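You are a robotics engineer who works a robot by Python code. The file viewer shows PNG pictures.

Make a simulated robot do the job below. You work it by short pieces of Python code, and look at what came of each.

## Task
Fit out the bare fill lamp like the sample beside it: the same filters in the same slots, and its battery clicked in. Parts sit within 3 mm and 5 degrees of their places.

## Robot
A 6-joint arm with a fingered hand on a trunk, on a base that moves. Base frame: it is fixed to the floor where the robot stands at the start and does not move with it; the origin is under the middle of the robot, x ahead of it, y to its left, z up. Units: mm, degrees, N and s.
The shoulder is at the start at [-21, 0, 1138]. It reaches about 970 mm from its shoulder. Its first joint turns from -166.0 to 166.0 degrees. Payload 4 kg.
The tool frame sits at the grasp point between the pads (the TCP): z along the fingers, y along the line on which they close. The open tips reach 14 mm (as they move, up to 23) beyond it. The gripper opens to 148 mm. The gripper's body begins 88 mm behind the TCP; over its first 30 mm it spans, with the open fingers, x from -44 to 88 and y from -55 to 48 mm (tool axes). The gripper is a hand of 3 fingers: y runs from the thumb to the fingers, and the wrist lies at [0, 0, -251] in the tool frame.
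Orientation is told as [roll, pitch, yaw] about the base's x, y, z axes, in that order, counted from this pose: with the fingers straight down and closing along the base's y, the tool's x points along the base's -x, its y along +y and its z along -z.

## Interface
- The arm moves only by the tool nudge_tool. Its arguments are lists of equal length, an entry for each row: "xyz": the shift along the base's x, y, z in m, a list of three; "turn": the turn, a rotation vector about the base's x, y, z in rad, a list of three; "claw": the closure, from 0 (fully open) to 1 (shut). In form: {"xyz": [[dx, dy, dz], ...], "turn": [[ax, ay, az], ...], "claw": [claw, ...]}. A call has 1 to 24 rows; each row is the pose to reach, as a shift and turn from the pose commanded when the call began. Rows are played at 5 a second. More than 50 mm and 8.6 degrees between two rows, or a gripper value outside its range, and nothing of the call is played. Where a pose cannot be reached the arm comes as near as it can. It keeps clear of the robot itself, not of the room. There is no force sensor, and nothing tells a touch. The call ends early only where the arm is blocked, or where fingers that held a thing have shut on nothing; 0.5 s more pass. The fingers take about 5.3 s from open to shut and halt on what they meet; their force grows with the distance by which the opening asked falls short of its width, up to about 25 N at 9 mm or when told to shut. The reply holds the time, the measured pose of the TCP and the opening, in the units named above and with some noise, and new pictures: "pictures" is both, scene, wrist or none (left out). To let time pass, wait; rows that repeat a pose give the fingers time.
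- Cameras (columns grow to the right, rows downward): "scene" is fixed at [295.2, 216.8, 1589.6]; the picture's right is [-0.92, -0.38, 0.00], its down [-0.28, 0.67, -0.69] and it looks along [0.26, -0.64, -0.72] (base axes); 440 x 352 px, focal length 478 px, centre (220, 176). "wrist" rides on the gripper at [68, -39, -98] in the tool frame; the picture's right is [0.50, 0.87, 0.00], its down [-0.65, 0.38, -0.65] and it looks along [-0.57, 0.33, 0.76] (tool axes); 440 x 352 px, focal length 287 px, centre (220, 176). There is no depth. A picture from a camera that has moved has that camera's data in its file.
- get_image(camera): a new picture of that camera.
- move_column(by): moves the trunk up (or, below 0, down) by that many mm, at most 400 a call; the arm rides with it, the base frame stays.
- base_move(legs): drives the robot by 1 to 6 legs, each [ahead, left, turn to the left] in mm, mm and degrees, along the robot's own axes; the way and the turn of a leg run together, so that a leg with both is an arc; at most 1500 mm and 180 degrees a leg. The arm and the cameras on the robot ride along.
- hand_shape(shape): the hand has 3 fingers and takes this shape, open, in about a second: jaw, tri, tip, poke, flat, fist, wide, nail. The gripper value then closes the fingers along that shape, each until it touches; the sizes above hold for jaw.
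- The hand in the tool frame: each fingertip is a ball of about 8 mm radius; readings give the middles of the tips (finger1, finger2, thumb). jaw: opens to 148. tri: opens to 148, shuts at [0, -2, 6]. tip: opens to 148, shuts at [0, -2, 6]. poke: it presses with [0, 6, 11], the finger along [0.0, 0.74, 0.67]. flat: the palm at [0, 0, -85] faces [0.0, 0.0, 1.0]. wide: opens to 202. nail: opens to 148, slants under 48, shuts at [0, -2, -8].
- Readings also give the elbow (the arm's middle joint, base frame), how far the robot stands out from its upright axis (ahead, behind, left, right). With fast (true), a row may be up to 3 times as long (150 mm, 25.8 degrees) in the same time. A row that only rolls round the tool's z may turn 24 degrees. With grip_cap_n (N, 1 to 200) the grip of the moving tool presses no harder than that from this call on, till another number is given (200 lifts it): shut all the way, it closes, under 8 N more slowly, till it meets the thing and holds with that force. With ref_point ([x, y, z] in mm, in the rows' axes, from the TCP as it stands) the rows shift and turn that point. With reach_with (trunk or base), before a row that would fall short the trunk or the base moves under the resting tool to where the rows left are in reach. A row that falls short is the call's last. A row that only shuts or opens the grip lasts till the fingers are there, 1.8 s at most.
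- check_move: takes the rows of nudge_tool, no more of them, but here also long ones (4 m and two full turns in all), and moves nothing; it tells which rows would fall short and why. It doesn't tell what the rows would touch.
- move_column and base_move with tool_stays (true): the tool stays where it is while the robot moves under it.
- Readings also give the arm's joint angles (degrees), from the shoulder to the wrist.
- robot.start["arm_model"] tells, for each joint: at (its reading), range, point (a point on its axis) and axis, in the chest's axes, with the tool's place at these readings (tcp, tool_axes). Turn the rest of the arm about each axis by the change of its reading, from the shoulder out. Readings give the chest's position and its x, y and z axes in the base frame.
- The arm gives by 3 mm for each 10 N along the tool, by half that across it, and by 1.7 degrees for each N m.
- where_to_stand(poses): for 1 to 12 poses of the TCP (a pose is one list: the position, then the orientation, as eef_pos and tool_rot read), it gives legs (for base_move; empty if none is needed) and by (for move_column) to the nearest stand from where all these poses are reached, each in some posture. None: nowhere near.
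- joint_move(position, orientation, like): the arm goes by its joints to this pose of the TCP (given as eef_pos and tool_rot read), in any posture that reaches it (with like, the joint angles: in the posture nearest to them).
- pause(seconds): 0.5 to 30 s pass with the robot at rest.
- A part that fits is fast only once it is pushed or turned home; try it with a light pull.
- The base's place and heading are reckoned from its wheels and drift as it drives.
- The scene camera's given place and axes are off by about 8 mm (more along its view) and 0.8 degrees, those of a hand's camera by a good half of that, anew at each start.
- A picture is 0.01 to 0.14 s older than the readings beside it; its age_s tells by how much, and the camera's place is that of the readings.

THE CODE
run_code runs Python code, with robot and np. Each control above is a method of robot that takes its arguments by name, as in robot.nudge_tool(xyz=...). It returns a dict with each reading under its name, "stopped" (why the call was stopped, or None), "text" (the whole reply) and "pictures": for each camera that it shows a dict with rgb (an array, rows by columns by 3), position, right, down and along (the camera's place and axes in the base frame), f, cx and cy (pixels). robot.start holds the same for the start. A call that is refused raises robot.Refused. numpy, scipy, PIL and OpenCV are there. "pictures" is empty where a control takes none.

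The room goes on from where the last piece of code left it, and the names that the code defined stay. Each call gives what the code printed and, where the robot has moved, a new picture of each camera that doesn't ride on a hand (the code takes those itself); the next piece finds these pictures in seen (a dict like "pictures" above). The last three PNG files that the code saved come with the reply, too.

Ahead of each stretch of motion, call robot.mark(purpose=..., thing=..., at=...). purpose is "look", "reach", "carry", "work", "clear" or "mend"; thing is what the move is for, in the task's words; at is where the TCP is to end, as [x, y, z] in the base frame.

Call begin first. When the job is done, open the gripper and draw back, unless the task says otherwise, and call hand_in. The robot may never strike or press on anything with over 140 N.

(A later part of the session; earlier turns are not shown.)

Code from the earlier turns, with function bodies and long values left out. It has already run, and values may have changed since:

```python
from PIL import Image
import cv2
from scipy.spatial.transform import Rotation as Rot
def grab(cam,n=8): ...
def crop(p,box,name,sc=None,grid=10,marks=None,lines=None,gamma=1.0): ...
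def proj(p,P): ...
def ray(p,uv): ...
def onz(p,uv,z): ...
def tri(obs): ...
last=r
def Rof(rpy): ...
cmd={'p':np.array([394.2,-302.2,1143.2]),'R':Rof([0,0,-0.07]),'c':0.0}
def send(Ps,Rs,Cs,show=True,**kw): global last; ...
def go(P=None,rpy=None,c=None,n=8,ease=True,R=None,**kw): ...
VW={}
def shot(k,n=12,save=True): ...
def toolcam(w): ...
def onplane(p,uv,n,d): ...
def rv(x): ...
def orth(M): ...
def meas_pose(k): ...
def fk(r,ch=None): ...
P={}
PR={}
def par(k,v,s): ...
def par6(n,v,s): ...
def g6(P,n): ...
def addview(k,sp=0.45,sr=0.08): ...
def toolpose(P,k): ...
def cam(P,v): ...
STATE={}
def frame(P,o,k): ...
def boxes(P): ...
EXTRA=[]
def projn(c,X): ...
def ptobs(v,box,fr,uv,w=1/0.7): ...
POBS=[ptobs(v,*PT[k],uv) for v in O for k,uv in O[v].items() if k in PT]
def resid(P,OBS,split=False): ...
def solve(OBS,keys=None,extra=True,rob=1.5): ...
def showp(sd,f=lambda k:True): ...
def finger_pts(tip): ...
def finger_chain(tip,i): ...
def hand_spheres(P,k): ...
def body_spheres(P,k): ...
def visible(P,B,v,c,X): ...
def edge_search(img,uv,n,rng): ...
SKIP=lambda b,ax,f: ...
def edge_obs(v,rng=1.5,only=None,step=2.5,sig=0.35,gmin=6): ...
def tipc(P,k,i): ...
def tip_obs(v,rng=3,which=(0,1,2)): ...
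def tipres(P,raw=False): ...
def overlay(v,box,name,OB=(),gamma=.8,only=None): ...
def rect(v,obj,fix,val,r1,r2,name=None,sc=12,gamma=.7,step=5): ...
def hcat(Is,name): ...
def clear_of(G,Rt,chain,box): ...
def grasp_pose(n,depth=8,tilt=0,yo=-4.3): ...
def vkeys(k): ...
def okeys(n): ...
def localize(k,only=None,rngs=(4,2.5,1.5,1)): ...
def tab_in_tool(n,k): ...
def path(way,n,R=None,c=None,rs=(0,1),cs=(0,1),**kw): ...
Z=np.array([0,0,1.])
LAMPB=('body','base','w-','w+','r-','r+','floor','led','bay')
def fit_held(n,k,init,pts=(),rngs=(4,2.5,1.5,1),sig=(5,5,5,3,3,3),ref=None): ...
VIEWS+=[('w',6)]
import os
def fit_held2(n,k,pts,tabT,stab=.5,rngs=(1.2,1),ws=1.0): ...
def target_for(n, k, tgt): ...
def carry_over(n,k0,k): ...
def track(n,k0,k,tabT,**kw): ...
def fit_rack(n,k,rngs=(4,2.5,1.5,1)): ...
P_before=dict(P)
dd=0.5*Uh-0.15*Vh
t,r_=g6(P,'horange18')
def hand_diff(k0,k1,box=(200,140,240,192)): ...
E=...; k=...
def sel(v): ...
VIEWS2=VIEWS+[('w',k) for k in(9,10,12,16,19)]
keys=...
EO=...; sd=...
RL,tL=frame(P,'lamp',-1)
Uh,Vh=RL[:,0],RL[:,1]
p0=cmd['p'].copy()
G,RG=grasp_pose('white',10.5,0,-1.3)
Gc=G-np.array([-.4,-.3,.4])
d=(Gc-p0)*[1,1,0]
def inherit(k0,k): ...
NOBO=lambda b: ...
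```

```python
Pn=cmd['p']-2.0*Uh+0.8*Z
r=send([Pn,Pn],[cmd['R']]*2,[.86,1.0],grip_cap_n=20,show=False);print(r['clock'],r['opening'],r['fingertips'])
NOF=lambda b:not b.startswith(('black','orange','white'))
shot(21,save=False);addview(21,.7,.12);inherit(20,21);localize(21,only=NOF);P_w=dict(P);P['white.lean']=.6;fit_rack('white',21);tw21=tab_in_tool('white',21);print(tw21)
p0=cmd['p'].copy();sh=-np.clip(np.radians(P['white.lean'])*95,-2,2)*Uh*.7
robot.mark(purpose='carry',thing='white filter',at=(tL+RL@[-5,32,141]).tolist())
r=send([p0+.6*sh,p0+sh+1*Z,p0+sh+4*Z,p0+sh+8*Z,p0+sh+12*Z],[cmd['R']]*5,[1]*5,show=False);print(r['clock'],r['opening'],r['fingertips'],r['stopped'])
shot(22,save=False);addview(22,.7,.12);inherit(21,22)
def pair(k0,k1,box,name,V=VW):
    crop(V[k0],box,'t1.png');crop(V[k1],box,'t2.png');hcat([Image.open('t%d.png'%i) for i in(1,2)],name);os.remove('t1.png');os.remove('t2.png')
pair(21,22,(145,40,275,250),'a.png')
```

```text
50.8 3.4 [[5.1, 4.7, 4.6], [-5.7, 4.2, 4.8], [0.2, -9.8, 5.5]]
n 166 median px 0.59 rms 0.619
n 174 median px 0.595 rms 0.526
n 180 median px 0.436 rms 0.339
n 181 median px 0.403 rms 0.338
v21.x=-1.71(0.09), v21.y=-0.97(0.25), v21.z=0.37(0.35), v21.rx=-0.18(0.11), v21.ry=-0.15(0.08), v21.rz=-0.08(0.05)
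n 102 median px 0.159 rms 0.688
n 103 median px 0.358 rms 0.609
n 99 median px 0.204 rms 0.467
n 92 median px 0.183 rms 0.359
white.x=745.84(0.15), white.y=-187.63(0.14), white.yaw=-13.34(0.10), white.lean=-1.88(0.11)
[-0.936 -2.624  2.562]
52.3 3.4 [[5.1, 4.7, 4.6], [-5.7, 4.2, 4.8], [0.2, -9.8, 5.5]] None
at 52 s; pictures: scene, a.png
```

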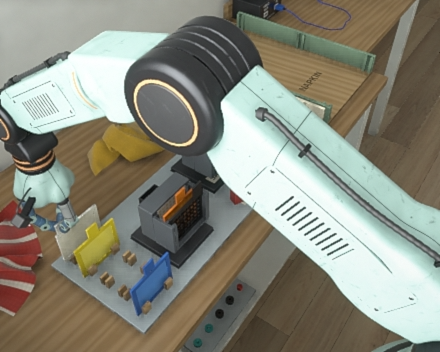

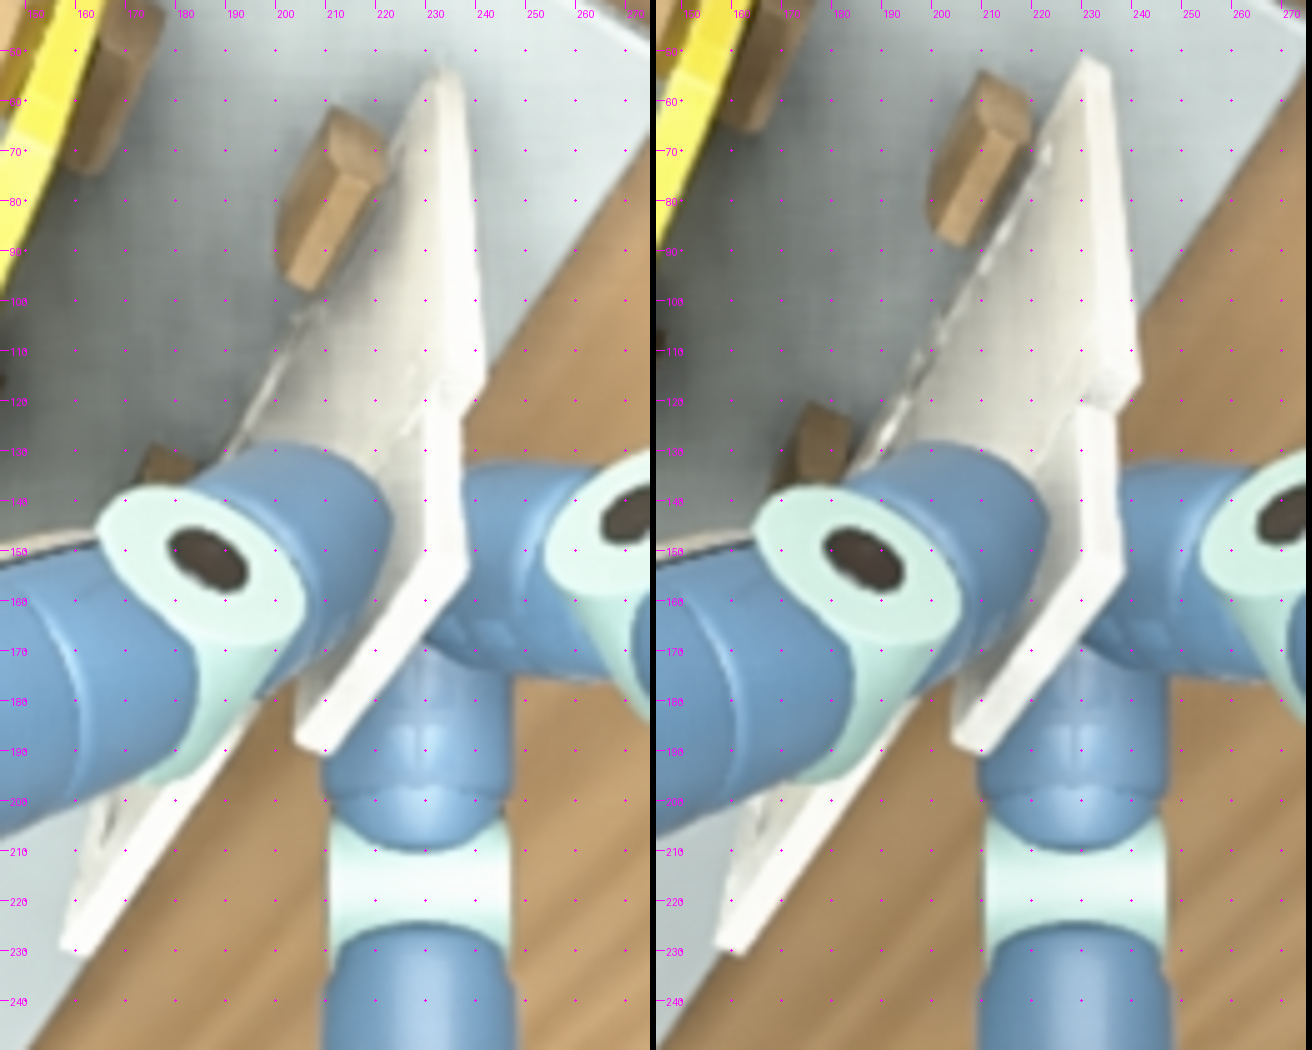

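```python
localize(22,only=NOF);carry_over('white',21,22)
def wpts(k):
    v=('w',k)
    return [(v,'white',(0,1,0),(230.3,50.7)),(v,'white',(1,1,0),(235,53)),(v,'white',(1,1,1),(242,116)),(v,'whiteT',(1,1,1),(239,154.5)),(v,'whiteT',(0,0,1),(204,188)),(v,'whiteT',(1,0,1),(211,191)),(v,'white',(0,0,1),(156.3,229)),(v,'white',(1,0,1),(162,231))]
solve([ptobs(*a) for a in wpts(22)],okeys('hwhite22'),extra=False)
E=fit_held2('white',22,wpts(22),np.array([-.5,-2.8,2.3]),stab=.8,rngs=(1.2,1))
Pn,Rn=target_for('white',22,[-7,0,127]);p0=cmd['p'].copy();d=(Pn-p0)*[1,1,0];h=Pn[2]-p0[2];print(d,h)
r=path([p0+40*Z,p0+(h-25)*Z,p0+(h+2)*Z+d*.09,p0+(h+13)*Z+d*.32,p0+(h+10)*Z+d*.82,Pn],24,R=Rn,rs=(.2,.9))
if not r['stopped']:
    E=track('white',22,23,[-.5,-2.8,2.3],stab=.8,rngs=(1.8,1.2,1))
    overlay(('w',23),(140,20,310,250),'a.png',E,gamma=1);overlay(('s',23),(130,130,210,235),'b.png',E,gamma=1);crop(VW[23],(200,30,260,80),'c.png',gamma=.9,grid=5)
```

```text
n 185 median px 0.501 rms 0.558
n 184 median px 0.553 rms 0.545
n 184 median px 0.533 rms 0.55
n 181 median px 0.598 rms 0.532
v22.x=-0.96(0.09), v22.y=-0.75(0.23), v22.z=-0.96(0.34), v22.rx=-0.07(0.10), v22.ry=-0.01(0.08), v22.rz=-0.20(0.05)
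n 16 median px 0.113 rms 0.206
n 141 median px 0.204 rms 0.286
n 141 median px 0.209 rms 0.278
hwhite22.x=123.30(0.13), hwhite22.y=129.32(0.18), hwhite22.z=12.50(0.22), hwhite22.rx=1.26(0.10), hwhite22.ry=-0.18(0.08), hwhite22.rz=-0.32(0.09)
bottom corners [123.034  81.84   11.457] [123.557 176.794  13.55 ] grip pt [ 0.191 -3.314  1.143]
[-154.868  -95.558    0.   ] 113.8114300747958
cmd [ 600.773 -251.332 1035.423] [  -0.182   -1.262 -102.338] 1.0
clock: 57.3
eef_pos: [599.4, -251.1, 1036.3]
tool_rot: [-0.3, -1.1, -102.3]
opening: 3.4
shape: jaw
fingertips: [[5.1, 4.7, 4.6], [-5.7, 4.2, 4.8], [0.2, -9.8, 5.5]]
joint angles: [22.5, 20.9, 0.0, 97.8, 1.7, 55.2, -11.0]
elbow: [323.0, -125.9, 1453.9]
joints allow a turn about the tool's z of: [180.0, -160.0]
trunk travel left (down, up): [-286.0, 31.0]
robot x, y, heading: [148.4, -57.8, -0.2]
stands out: [510.0, 269.0, 361.0, 260.0]
chest position: [99.3, -60.2, 1141.9]
chest axes: [[0.9929, 0.0011, -0.1186], [-0.0011, 1.0, 0.0], [0.1186, 0.0001, 0.9929]]
n 270 median px 0.176 rms 0.49
n 239 median px 0.147 rms 0.309
n 239 median px 0.161 rms 0.315
n 238 median px 0.182 rms 0.294
v23.x=1.15(0.22), v23.y=0.30(0.20), v23.z=-0.89(0.26), v23.rx=-0.06(0.06), v23.ry=0.06(0.07), v23.rz=0.07(0.06)
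expected (array([ -6.587,   1.235, 127.326]), array([0.226, 0.059, 0.338]))
n 114 median px 0.356 rms 0.473
n 111 median px 0.207 rms 0.383
n 123 median px 0.186 rms 0.309
hwhite23.x=-4.71(0.13), hwhite23.y=1.67(0.19), hwhite23.z=127.49(0.24), hwhite23.rx=0.44(0.11), hwhite23.ry=-1.14(0.08), hwhite23.rz=0.28(0.09)
bottom corners [ -4.471 -45.815 127.13 ] [ -4.94   49.16  127.848] grip pt [ 0.271 -3.401  0.884]
at 57 s; pictures: scene, a.png, b.png, c.png
```

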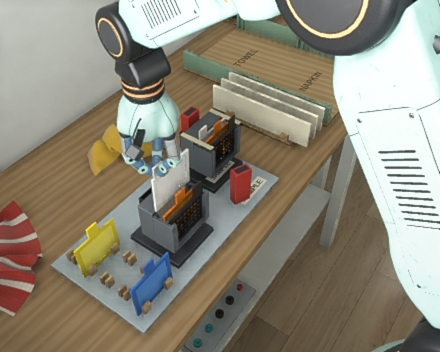

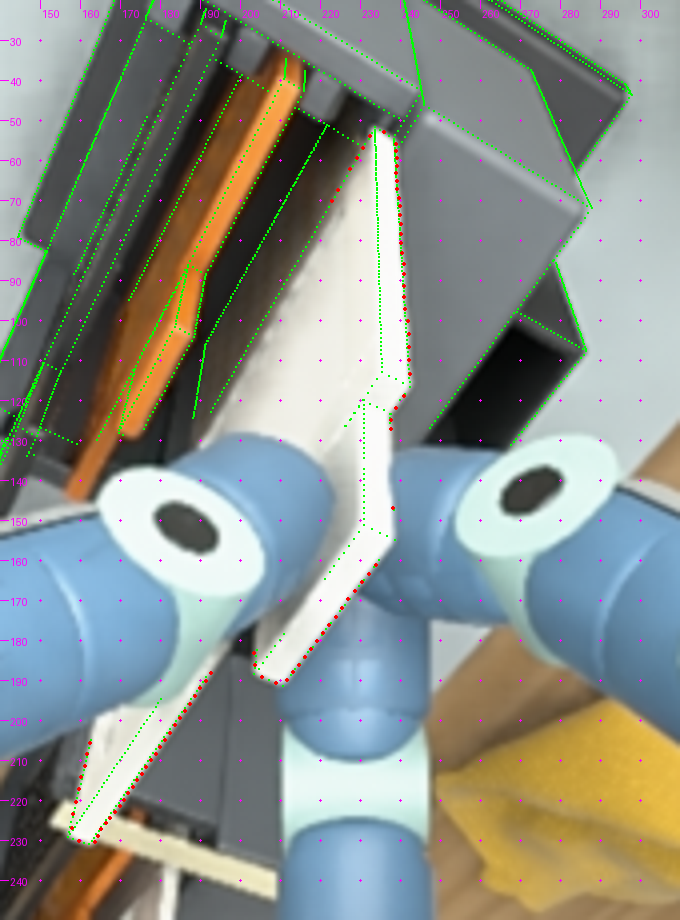

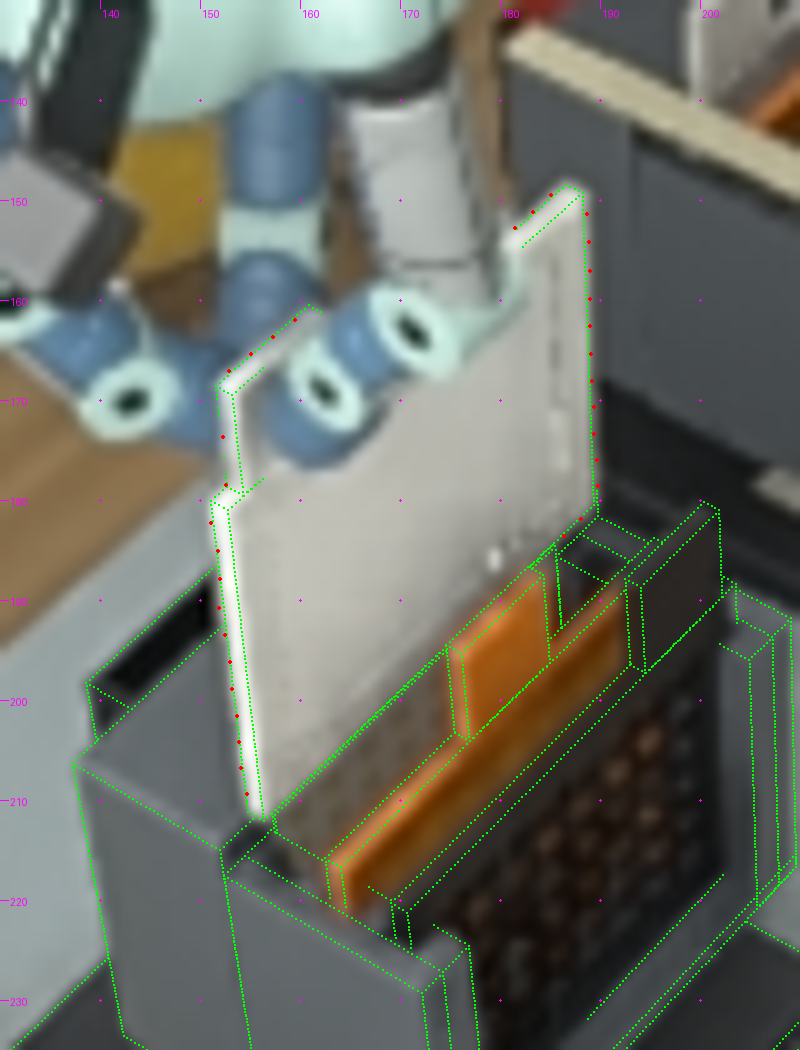

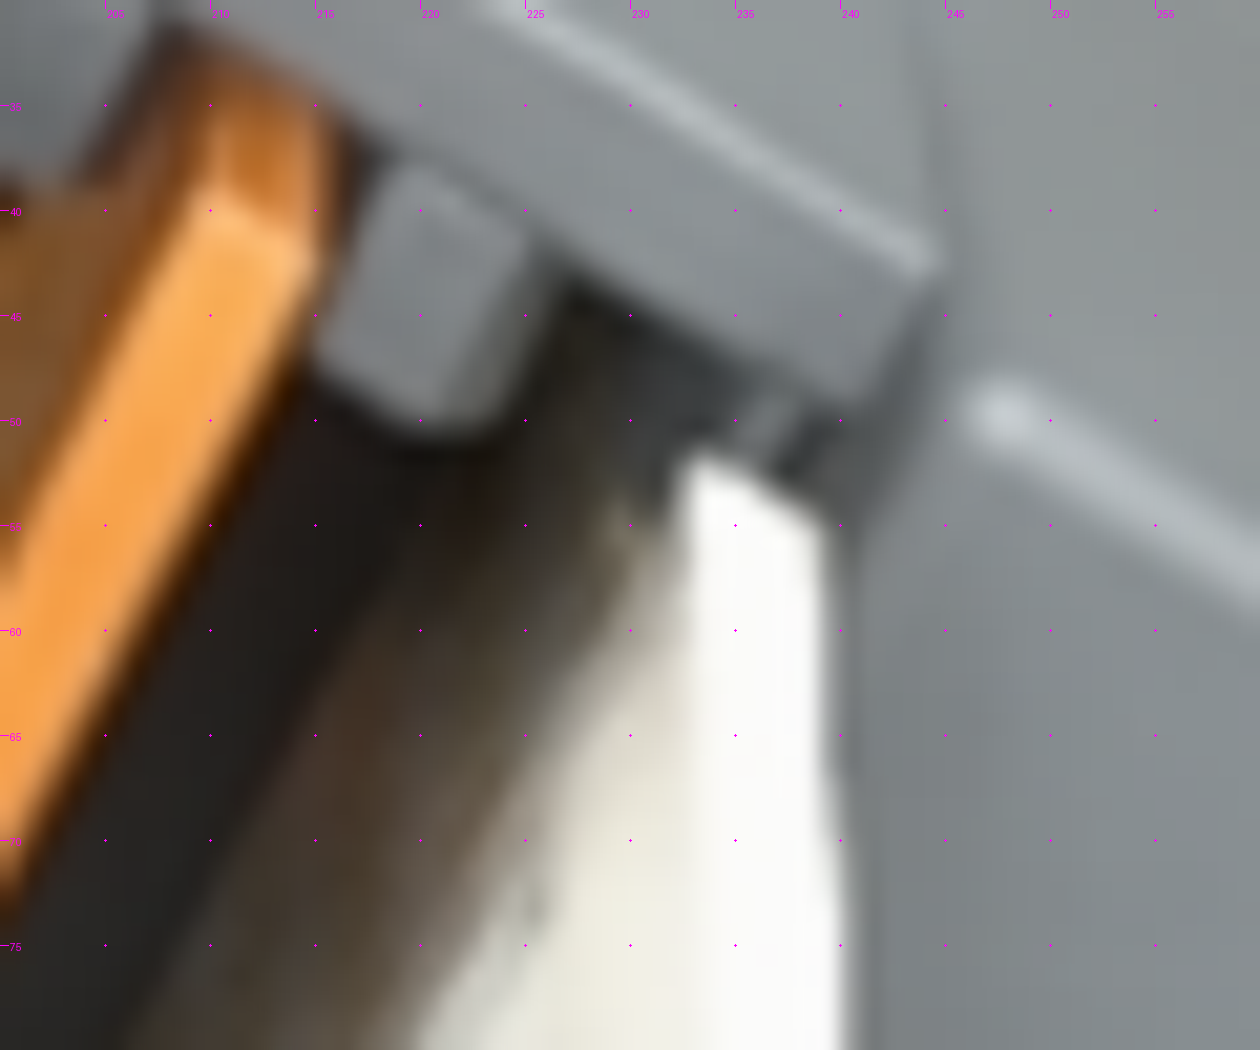

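```python
Pn,Rn=target_for('white',23,[-8.1,0.3,116.5]);print(Pn-cmd['p'])
p0=cmd['p'].copy();Rc=cmd['R'];dr=Rot.from_matrix(Rn@Rc.T).as_rotvec(degrees=True)
sx=[.35,.8,1,1];sz=[.12,.45,.8,1]
send([np.r_[(p0+(Pn-p0)*a)[:2],p0[2]+(Pn[2]-p0[2])*b] for a,b in zip(sx,sz)],[rv(dr*a)@Rc for a in sx],[1]*4,show=False)
E=track('white',23,24,[0,-3.2,1.5],stab=.8,rngs=(1.8,1.2,1))
overlay(('w',24),(140,20,310,250),'a.png',E,gamma=1);overlay(('s',24),(130,130,210,235),'b.png',E,gamma=1);crop(VW[24],(200,30,260,80),'c.png',gamma=.7,grid=5)
```

```text
[ -1.433  -0.348 -11.275]
n 238 median px 0.15 rms 0.603
n 240 median px 0.125 rms 0.369
n 239 median px 0.159 rms 0.332
n 237 median px 0.149 rms 0.316
v24.x=0.17(0.17), v24.y=-0.47(0.20), v24.z=-0.74(0.26), v24.rx=-0.00(0.06), v24.ry=0.05(0.07), v24.rz=0.08(0.06)
expected (array([ -7.51 ,  -0.352, 115.997]), array([-0.253,  0.015,  0.215]))
n 116 median px 0.175 rms 0.323
n 118 median px 0.202 rms 0.318
n 115 median px 0.186 rms 0.301
hwhite24.x=-7.31(0.14), hwhite24.y=-0.32(0.18), hwhite24.z=115.86(0.26), hwhite24.rx=-0.19(0.11), hwhite24.ry=-0.11(0.09), hwhite24.rz=0.18(0.09)
bottom corners [ -7.154 -47.81  116.019] [ -7.459  47.168 115.709] grip pt [ 0.195 -3.378  0.982]
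at 58 s; pictures: scene, a.png, b.png, c.png
```

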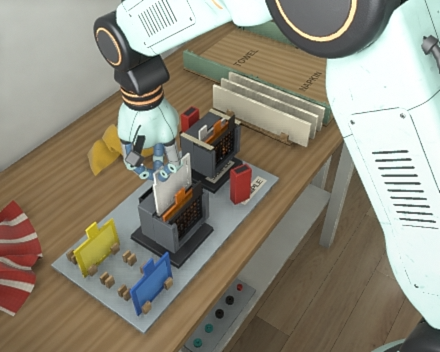

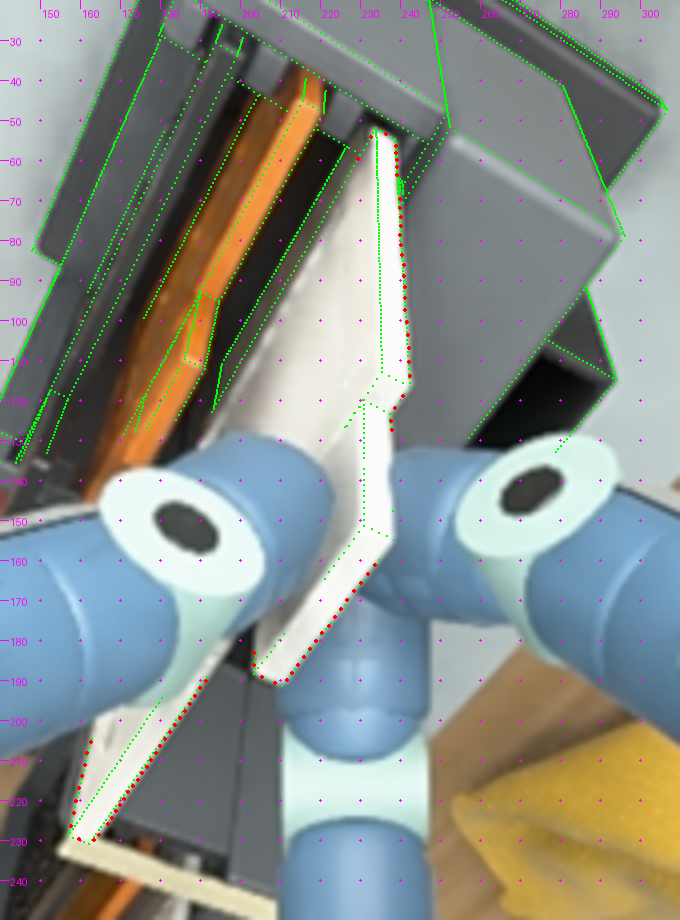

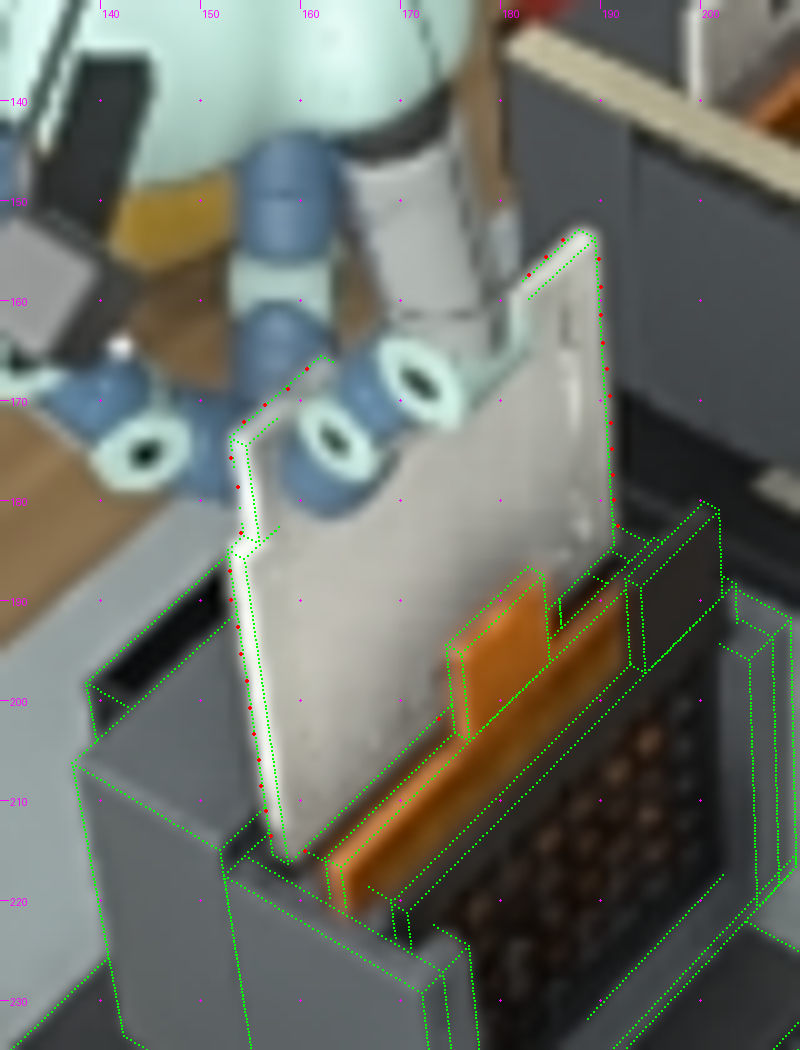

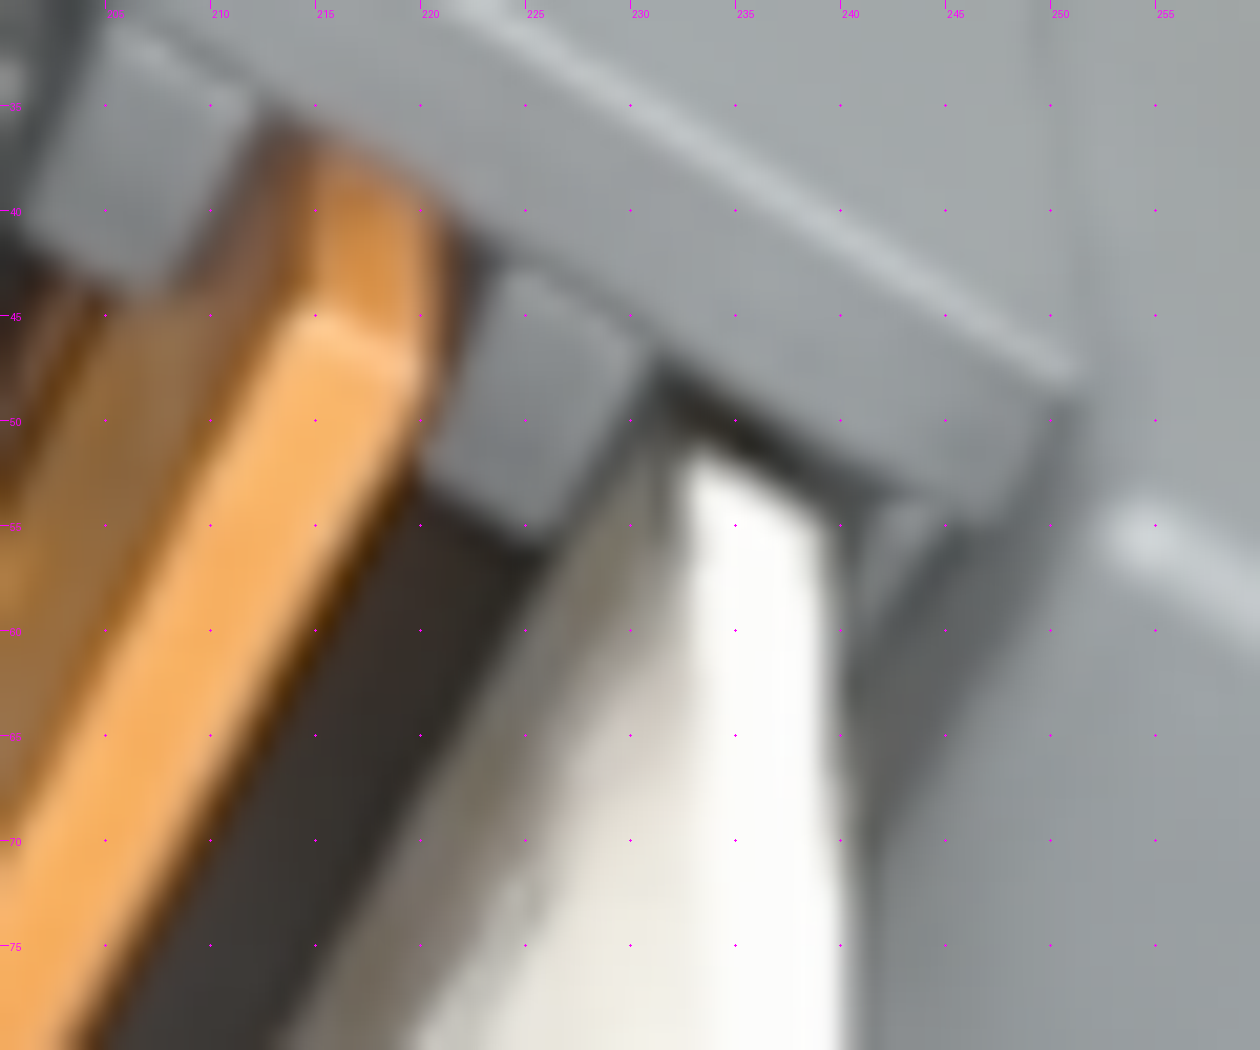

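```python
p0=cmd['p'].copy();dd=-0.8*Uh+0.35*Vh
send([p0+dd*a-b*Z for a,b in zip((.8,1,1,1,1),(1.2,3.5,6.5,10,13))],[cmd['R']]*5,[1]*5,show=False)
E=track('white',24,25,[.2,-3.4,1.],stab=1.5,rngs=(1.5,1))
t,r_=g6(P,'hwhite25');hd=hand_diff(24,25)[0];print(hd)
if abs(t[2]-102.9)<1.2 and np.abs(r_).max()<.9 and np.hypot(*hd)<1:
    go(cmd['p']-(t[2]-44.4)*Z+np.clip(-7.8-t[0],-.8,.8)*Uh-np.clip(t[1],-.6,.6)*Vh,n=10)
    E=track('white',25,26,[.2,-3.4,1.],stab=1.5,rngs=(1.5,1));print(hand_diff(25,26));k=26
else:k=25
overlay(('w',k),(100,20,400,290),'a.png',E,gamma=.8);overlay(('s',k),(130,160,220,270),'b.png',E,gamma=.7)
```

```text
n 220 median px 0.188 rms 0.551
n 219 median px 0.191 rms 0.393
n 221 median px 0.202 rms 0.361
n 217 median px 0.201 rms 0.33
v25.x=-0.42(0.16), v25.y=-0.25(0.20), v25.z=0.06(0.23), v25.rx=-0.02(0.07), v25.ry=0.14(0.07), v25.rz=0.08(0.07)
expected (array([ -8.418,  -0.005, 103.029]), array([-0.212, -0.076,  0.162]))
n 106 median px 0.165 rms 0.25
n 104 median px 0.188 rms 0.265
hwhite25.x=-7.65(0.44), hwhite25.y=-0.31(0.62), hwhite25.z=103.09(0.43), hwhite25.rx=-0.33(0.19), hwhite25.ry=-0.57(0.20), hwhite25.rz=0.02(0.15)
bottom corners [ -7.634 -47.801 103.367] [ -7.666  47.176 102.818] grip pt [ 0.086 -3.344  0.993]
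(-0.05023179373363007, -0.05343318275004805)
cmd [ 598.558 -250.826  952.456] [  -1.328   -1.693 -102.587] 1.0
clock: 61.9
eef_pos: [599.2, -251.1, 952.7]
tool_rot: [-1.6, -1.9, -102.4]
opening: 3.4
shape: jaw
fingertips: [[5.1, 4.7, 4.6], [-5.7, 4.2, 4.8], [0.2, -9.8, 5.5]]
joint angles: [21.7, 28.4, 0.0, 101.0, 0.7, 45.5, -9.6]
elbow: [358.4, -136.8, 1423.4]
joints allow a turn about the tool's z of: [180.0, -160.0]
trunk travel left (down, up): [-286.0, 31.0]
robot x, y, heading: [148.4, -57.8, -0.2]
stands out: [515.0, 269.0, 361.0, 260.0]
chest position: [99.5, -60.2, 1141.9]
chest axes: [[0.9929, 0.0011, -0.1188], [-0.0011, 1.0, 0.0], [0.1188, 0.0001, 0.9929]]
n 293 median px 0.28 rms 0.661
n 301 median px 0.258 rms 0.477
n 301 median px 0.26 rms 0.434
n 285 median px 0.225 rms 0.346
v26.x=-0.34(0.08), v26.y=-0.12(0.12), v26.z=0.62(0.14), v26.rx=0.01(0.06), v26.ry=0.05(0.05), v26.rz=0.08(0.06)
expected (array([-7.423,  0.01 , 45.746]), array([-0.297, -0.595, -0.037]))
n 60 median px 0.077 rms 0.198
n 60 median px 0.088 rms 0.156
hwhite26.x=-7.42(0.55), hwhite26.y=0.71(0.64), hwhite26.z=46.05(0.46), hwhite26.rx=-0.11(0.18), hwhite26.ry=-0.57(0.29), hwhite26.rz=0.38(0.16)
bottom corners [ -7.103 -46.782  46.141] [-7.727 48.194 45.955] grip pt [ 0.457 -3.538  0.58 ]
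((0.11167477499884981, 0.05906658667846898), 0.9666971743373122)
at 62 s; pictures: scene, a.png, b.png
```

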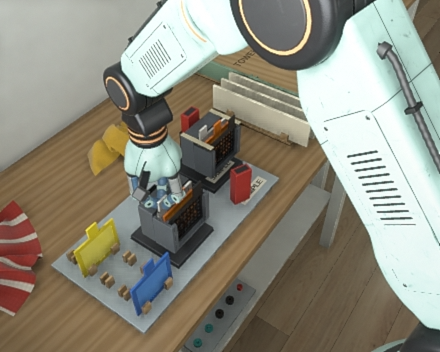

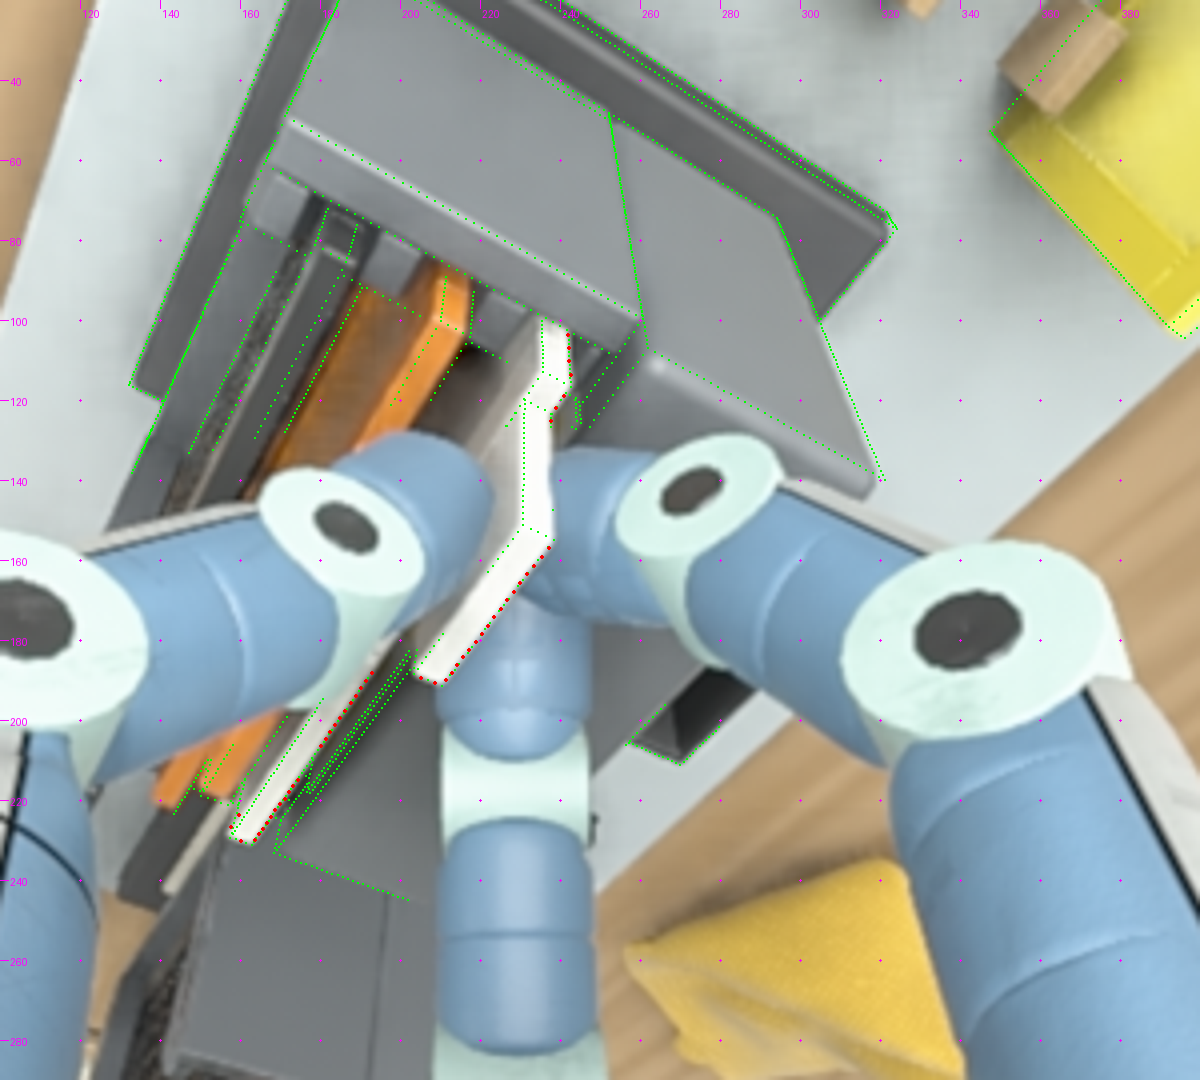

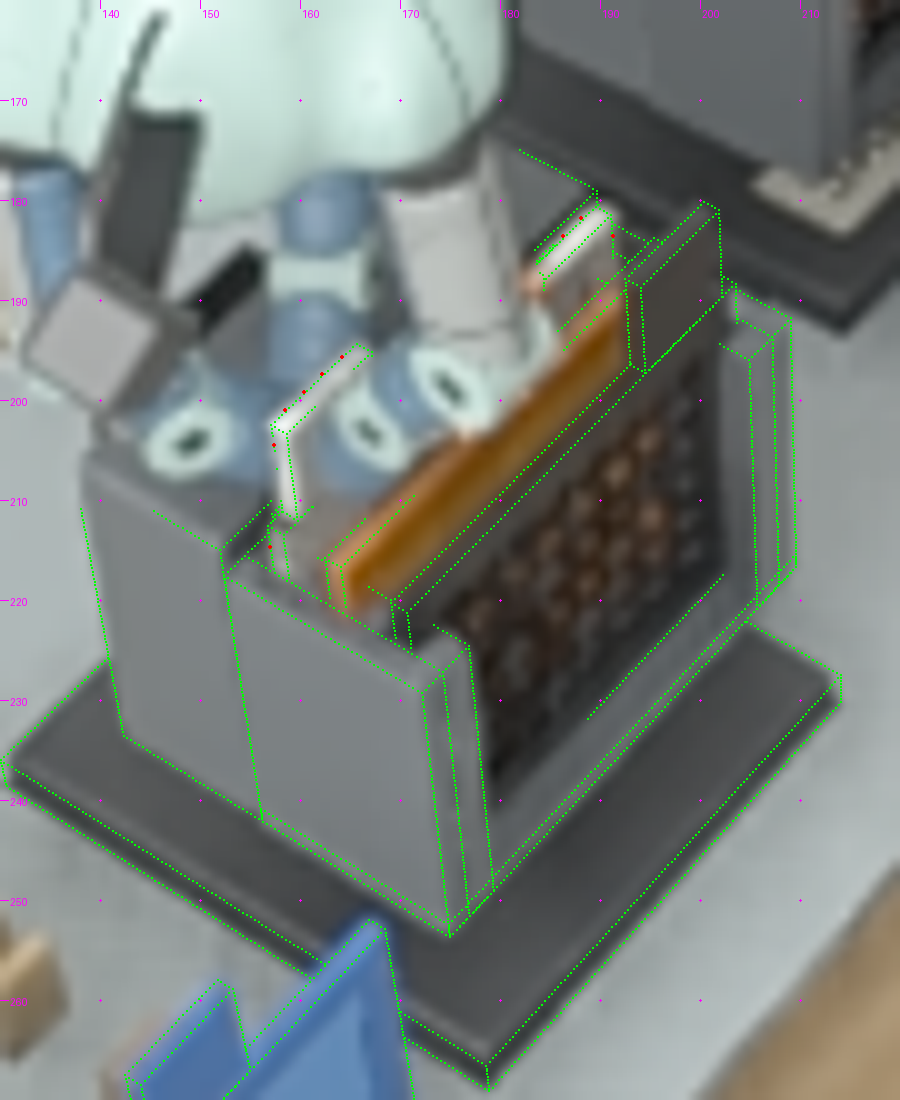

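```python
X=tL+RL@[59.5,-197.5,0]
par('Sx',X[0],10);par('Sy',X[1],10);par('Syaw',P['Lyaw'],3);par('sba',49.5,5);par('sbb',0,.5);par('sbz',54,10);par('sfz',44,5)
def samp(g,B):
    for n in('body','base','w-','w+','bay','floor','r-','r+'): B['S'+n]=('samp',)+B[n][1:]
    B['Sbat']=('samp',(g['sba']-g['Bt'],g['sbb']-g['Bw'],g['sbz']),(g['sba']+g['Bt'],g['sbb']+g['Bw'],g['sbz']+g['Bh']))
    for n,a in(('black',-36),('orange',-22),('white',-8)):
        for m in(n,n+'T'):
            o=np.array([a,0,g['sfz']]);B['S'+m]=('samp',np.array(B[m][1])+o,np.array(B[m][2])+o)
EXTRA[:]=[samp]
SV=[('s',0),('w',1),('w',2),('w',3),('w',6),('w',7),('w',8),('w',9),('w',16),('w',23)]
for k in(7,8):localize(k,only=lambda b:b in LAMPB+('bat',),rngs=(1.5,))
for rng in(3,2,1.2):
    ES=sum([edge_obs(v,rng,only=lambda b:b in('Sbase','Sbat','Sw+','SwhiteT','SorangeT','SblackT','Sbay')) for v in SV],[])
    EB=sum([edge_obs(v,min(rng,1.5),only=lambda b:b=='bat') for v in SV],[])
    sd=solve(ES+EB,['Sx','Sy','Syaw','sba','sbb','sbz','sfz','Bx','By','Byaw','Bt','Bw','Bh'],extra=False)
showp(sd);print('top',P['sbz']+P['Bh'])
overlay(('w',2),(25,120,175,270),'a.png',ES,only=lambda b:b[0]=='S');overlay(('s',0),(160,95,270,210),'b.png',ES+EB,only=lambda b:b[0]=='S' or b=='bat');overlay(('w',10),(120,210,200,320),'c.png',gamma=.45,only=lambda b:b in('bay','body'))
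```

```text
n 260 median px 0.124 rms 0.276
v7.x=-0.32(0.21), v7.y=0.75(0.22), v7.z=-0.73(0.21), v7.rx=-0.02(0.07), v7.ry=0.03(0.07), v7.rz=0.04(0.05)
n 262 median px 0.147 rms 0.265
v8.x=-0.41(0.19), v8.y=0.70(0.21), v8.z=-0.68(0.19), v8.rx=0.00(0.07), v8.ry=-0.02(0.07), v8.rz=0.07(0.05)
n 795 median px 0.182 rms 0.731
n 781 median px 0.172 rms 0.459
n 782 median px 0.186 rms 0.361
Sx=610.41(0.05), Sy=-487.23(0.10), Syaw=-12.79(0.08), sba=49.63(0.30), sbb=0.41(0.34), sbz=52.52(0.39), sfz=42.75(0.14), Bx=513.52(0.07), By=-428.27(0.11), Byaw=-36.14(0.35), Bt=10.28(0.08), Bw=18.85(0.10), Bh=88.42(0.31)
top 140.94131137604984
at 62 s; pictures: a.png, b.png, c.png
```

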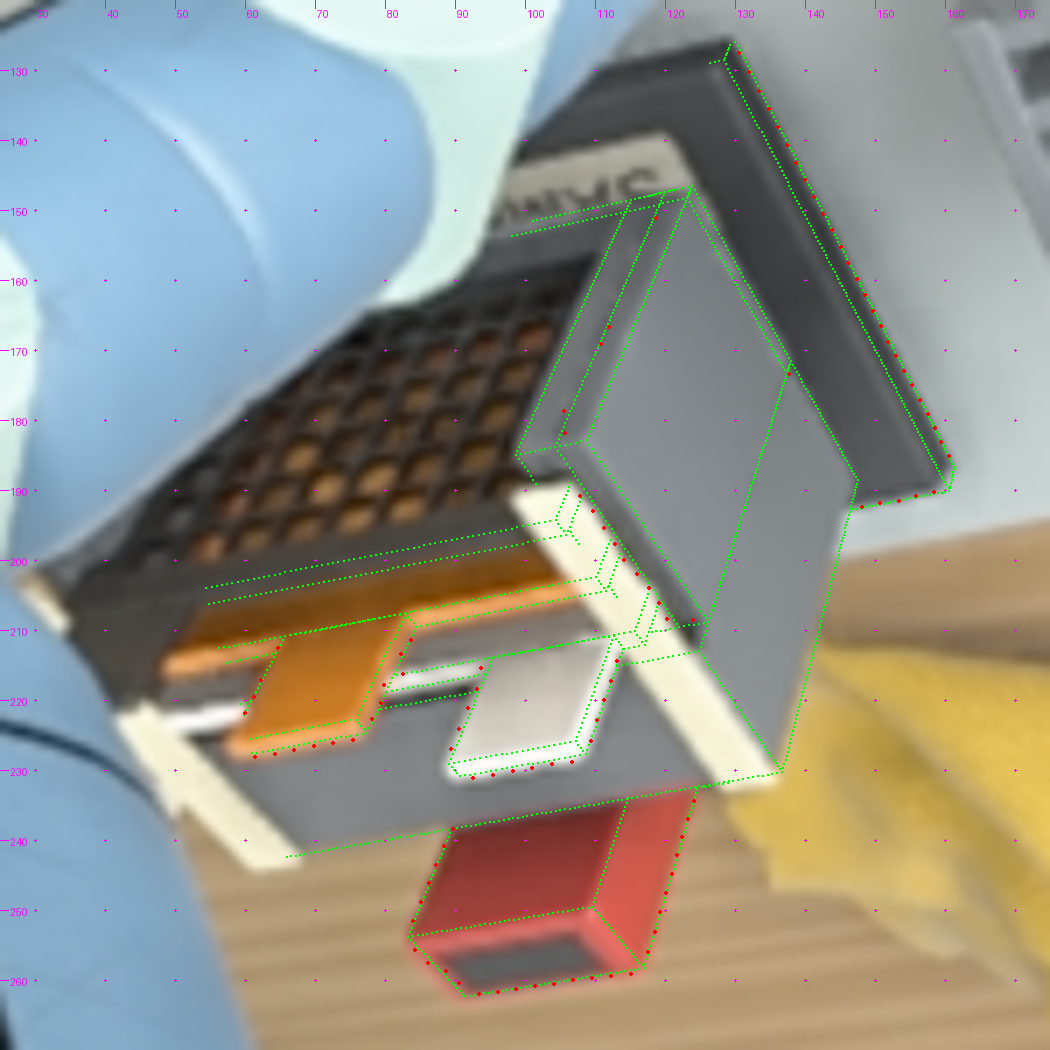

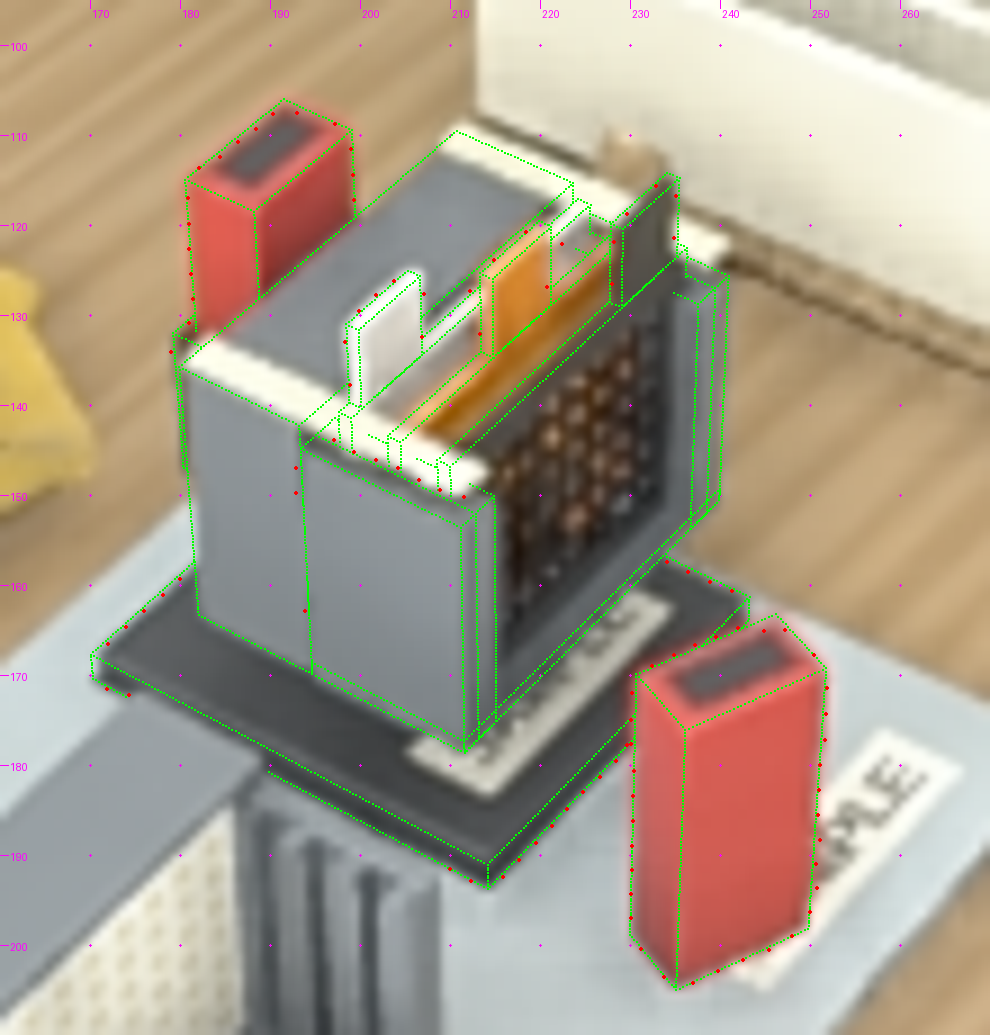

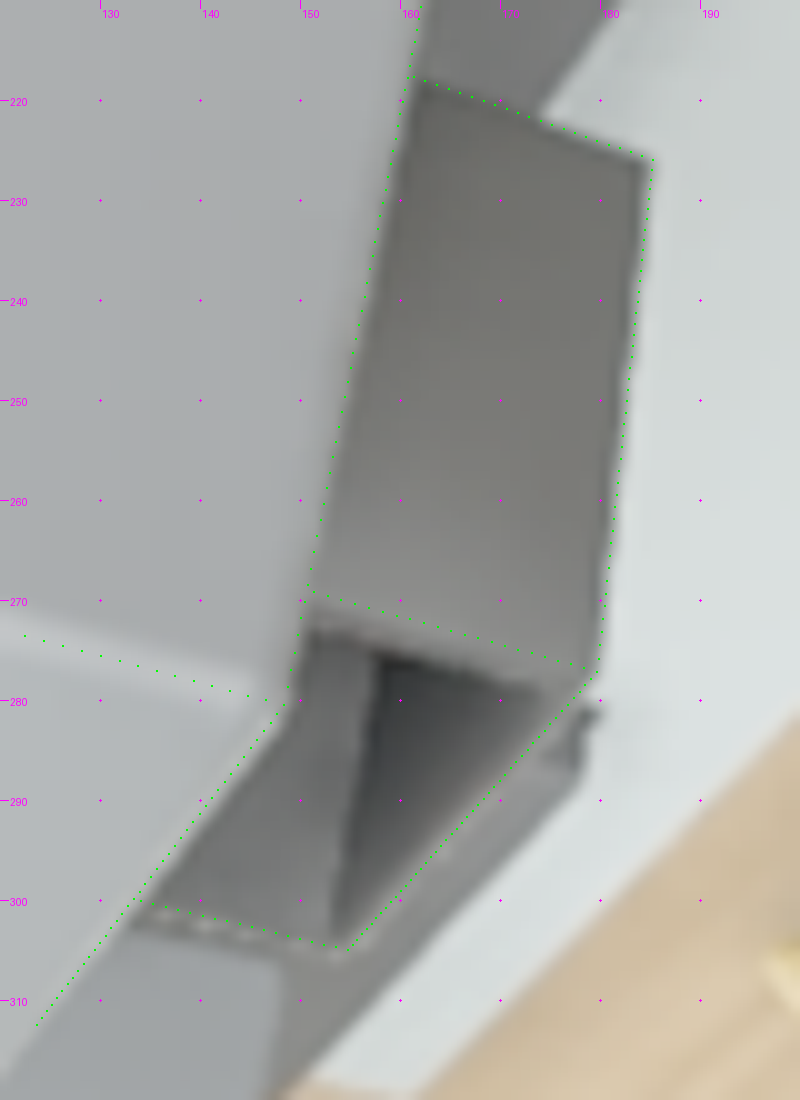

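```python
p0=cmd['p']-1.3*Z
Rb,tb=frame(P,'bat',-1);RG=Rof([0,0,P['Byaw']-90]);G=tb+Rb@[0,0,P['Bh']-10]-RG@[0,-5.8,5];Gc=G-np.array([-.3,-.2,.4]);d=(Gc-p0)*[1,1,0];print(G)
robot.mark(purpose='clear',thing='white filter',at=(p0+30*Z).tolist())
send([p0,p0],[cmd['R']]*2,[1,.82],show=False);print(last['fingertips'],last['opening'])
robot.mark(purpose='reach',thing='battery',at=G.tolist())
path([p0+22*Z,p0+36*Z+.07*d,p0+39*Z+.35*d,p0+22*Z+.8*d,Gc+45*Z,Gc],20,R=RG,rs=(.12,.75),c=.66,cs=(.25,.7))
shot(27);addview(27,.7,.12);inherit(26,27);localize(27,only=lambda b:b in('bat','Sbase','Sw+','Sw-','Sfloor'))
p,Rt=toolpose(P,27);print(Rt.T@(tb+Rb@[0,0,P['Bh']-10]-p),p-cmd['p'])
overlay(('w',27),(120,30,320,260),'a.png');overlay(('s',27),(130,170,220,270),'b.png',gamma=.6)
```

```text
[ 518.2   -431.691  895.081]
[[18.9, 10.9, 5.0], [-18.5, 11.3, 5.8], [0.0, -22.2, 6.5]] 28.9
cmd [ 518.5   -431.491  894.681] [   0.       0.    -126.143] 0.66
clock: 67.6
eef_pos: [518.0, -431.9, 893.0]
tool_rot: [-0.3, -0.1, -126.1]
opening: 50.8
shape: jaw
fingertips: [[27.7, 15.2, 4.9], [-29.0, 15.6, 5.7], [0.3, -33.8, 6.3]]
joint angles: [43.9, 38.8, 0.0, 95.9, 7.2, 40.9, -13.0]
elbow: [349.0, -241.0, 1383.5]
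joints allow a turn about the tool's z of: [180.0, -160.0]
trunk travel left (down, up): [-286.0, 31.0]
robot x, y, heading: [148.4, -57.8, -0.2]
stands out: [437.0, 269.0, 361.0, 443.0]
chest position: [99.4, -60.2, 1141.9]
chest axes: [[0.9929, 0.0011, -0.1187], [-0.0011, 1.0, 0.0], [0.1187, 0.0001, 0.9929]]
n 312 median px 0.342 rms 1.141
n 315 median px 0.246 rms 0.465
n 311 median px 0.207 rms 0.374
n 307 median px 0.203 rms 0.348
v27.x=0.29(0.08), v27.y=1.78(0.14), v27.z=0.23(0.16), v27.rx=-0.17(0.07), v27.ry=-0.13(0.07), v27.rz=0.13(0.06)
[-1.778 -4.543  3.694] [-0.259  1.989 -0.911]
at 68 s; pictures: scene, w.png, a.png, b.png
```

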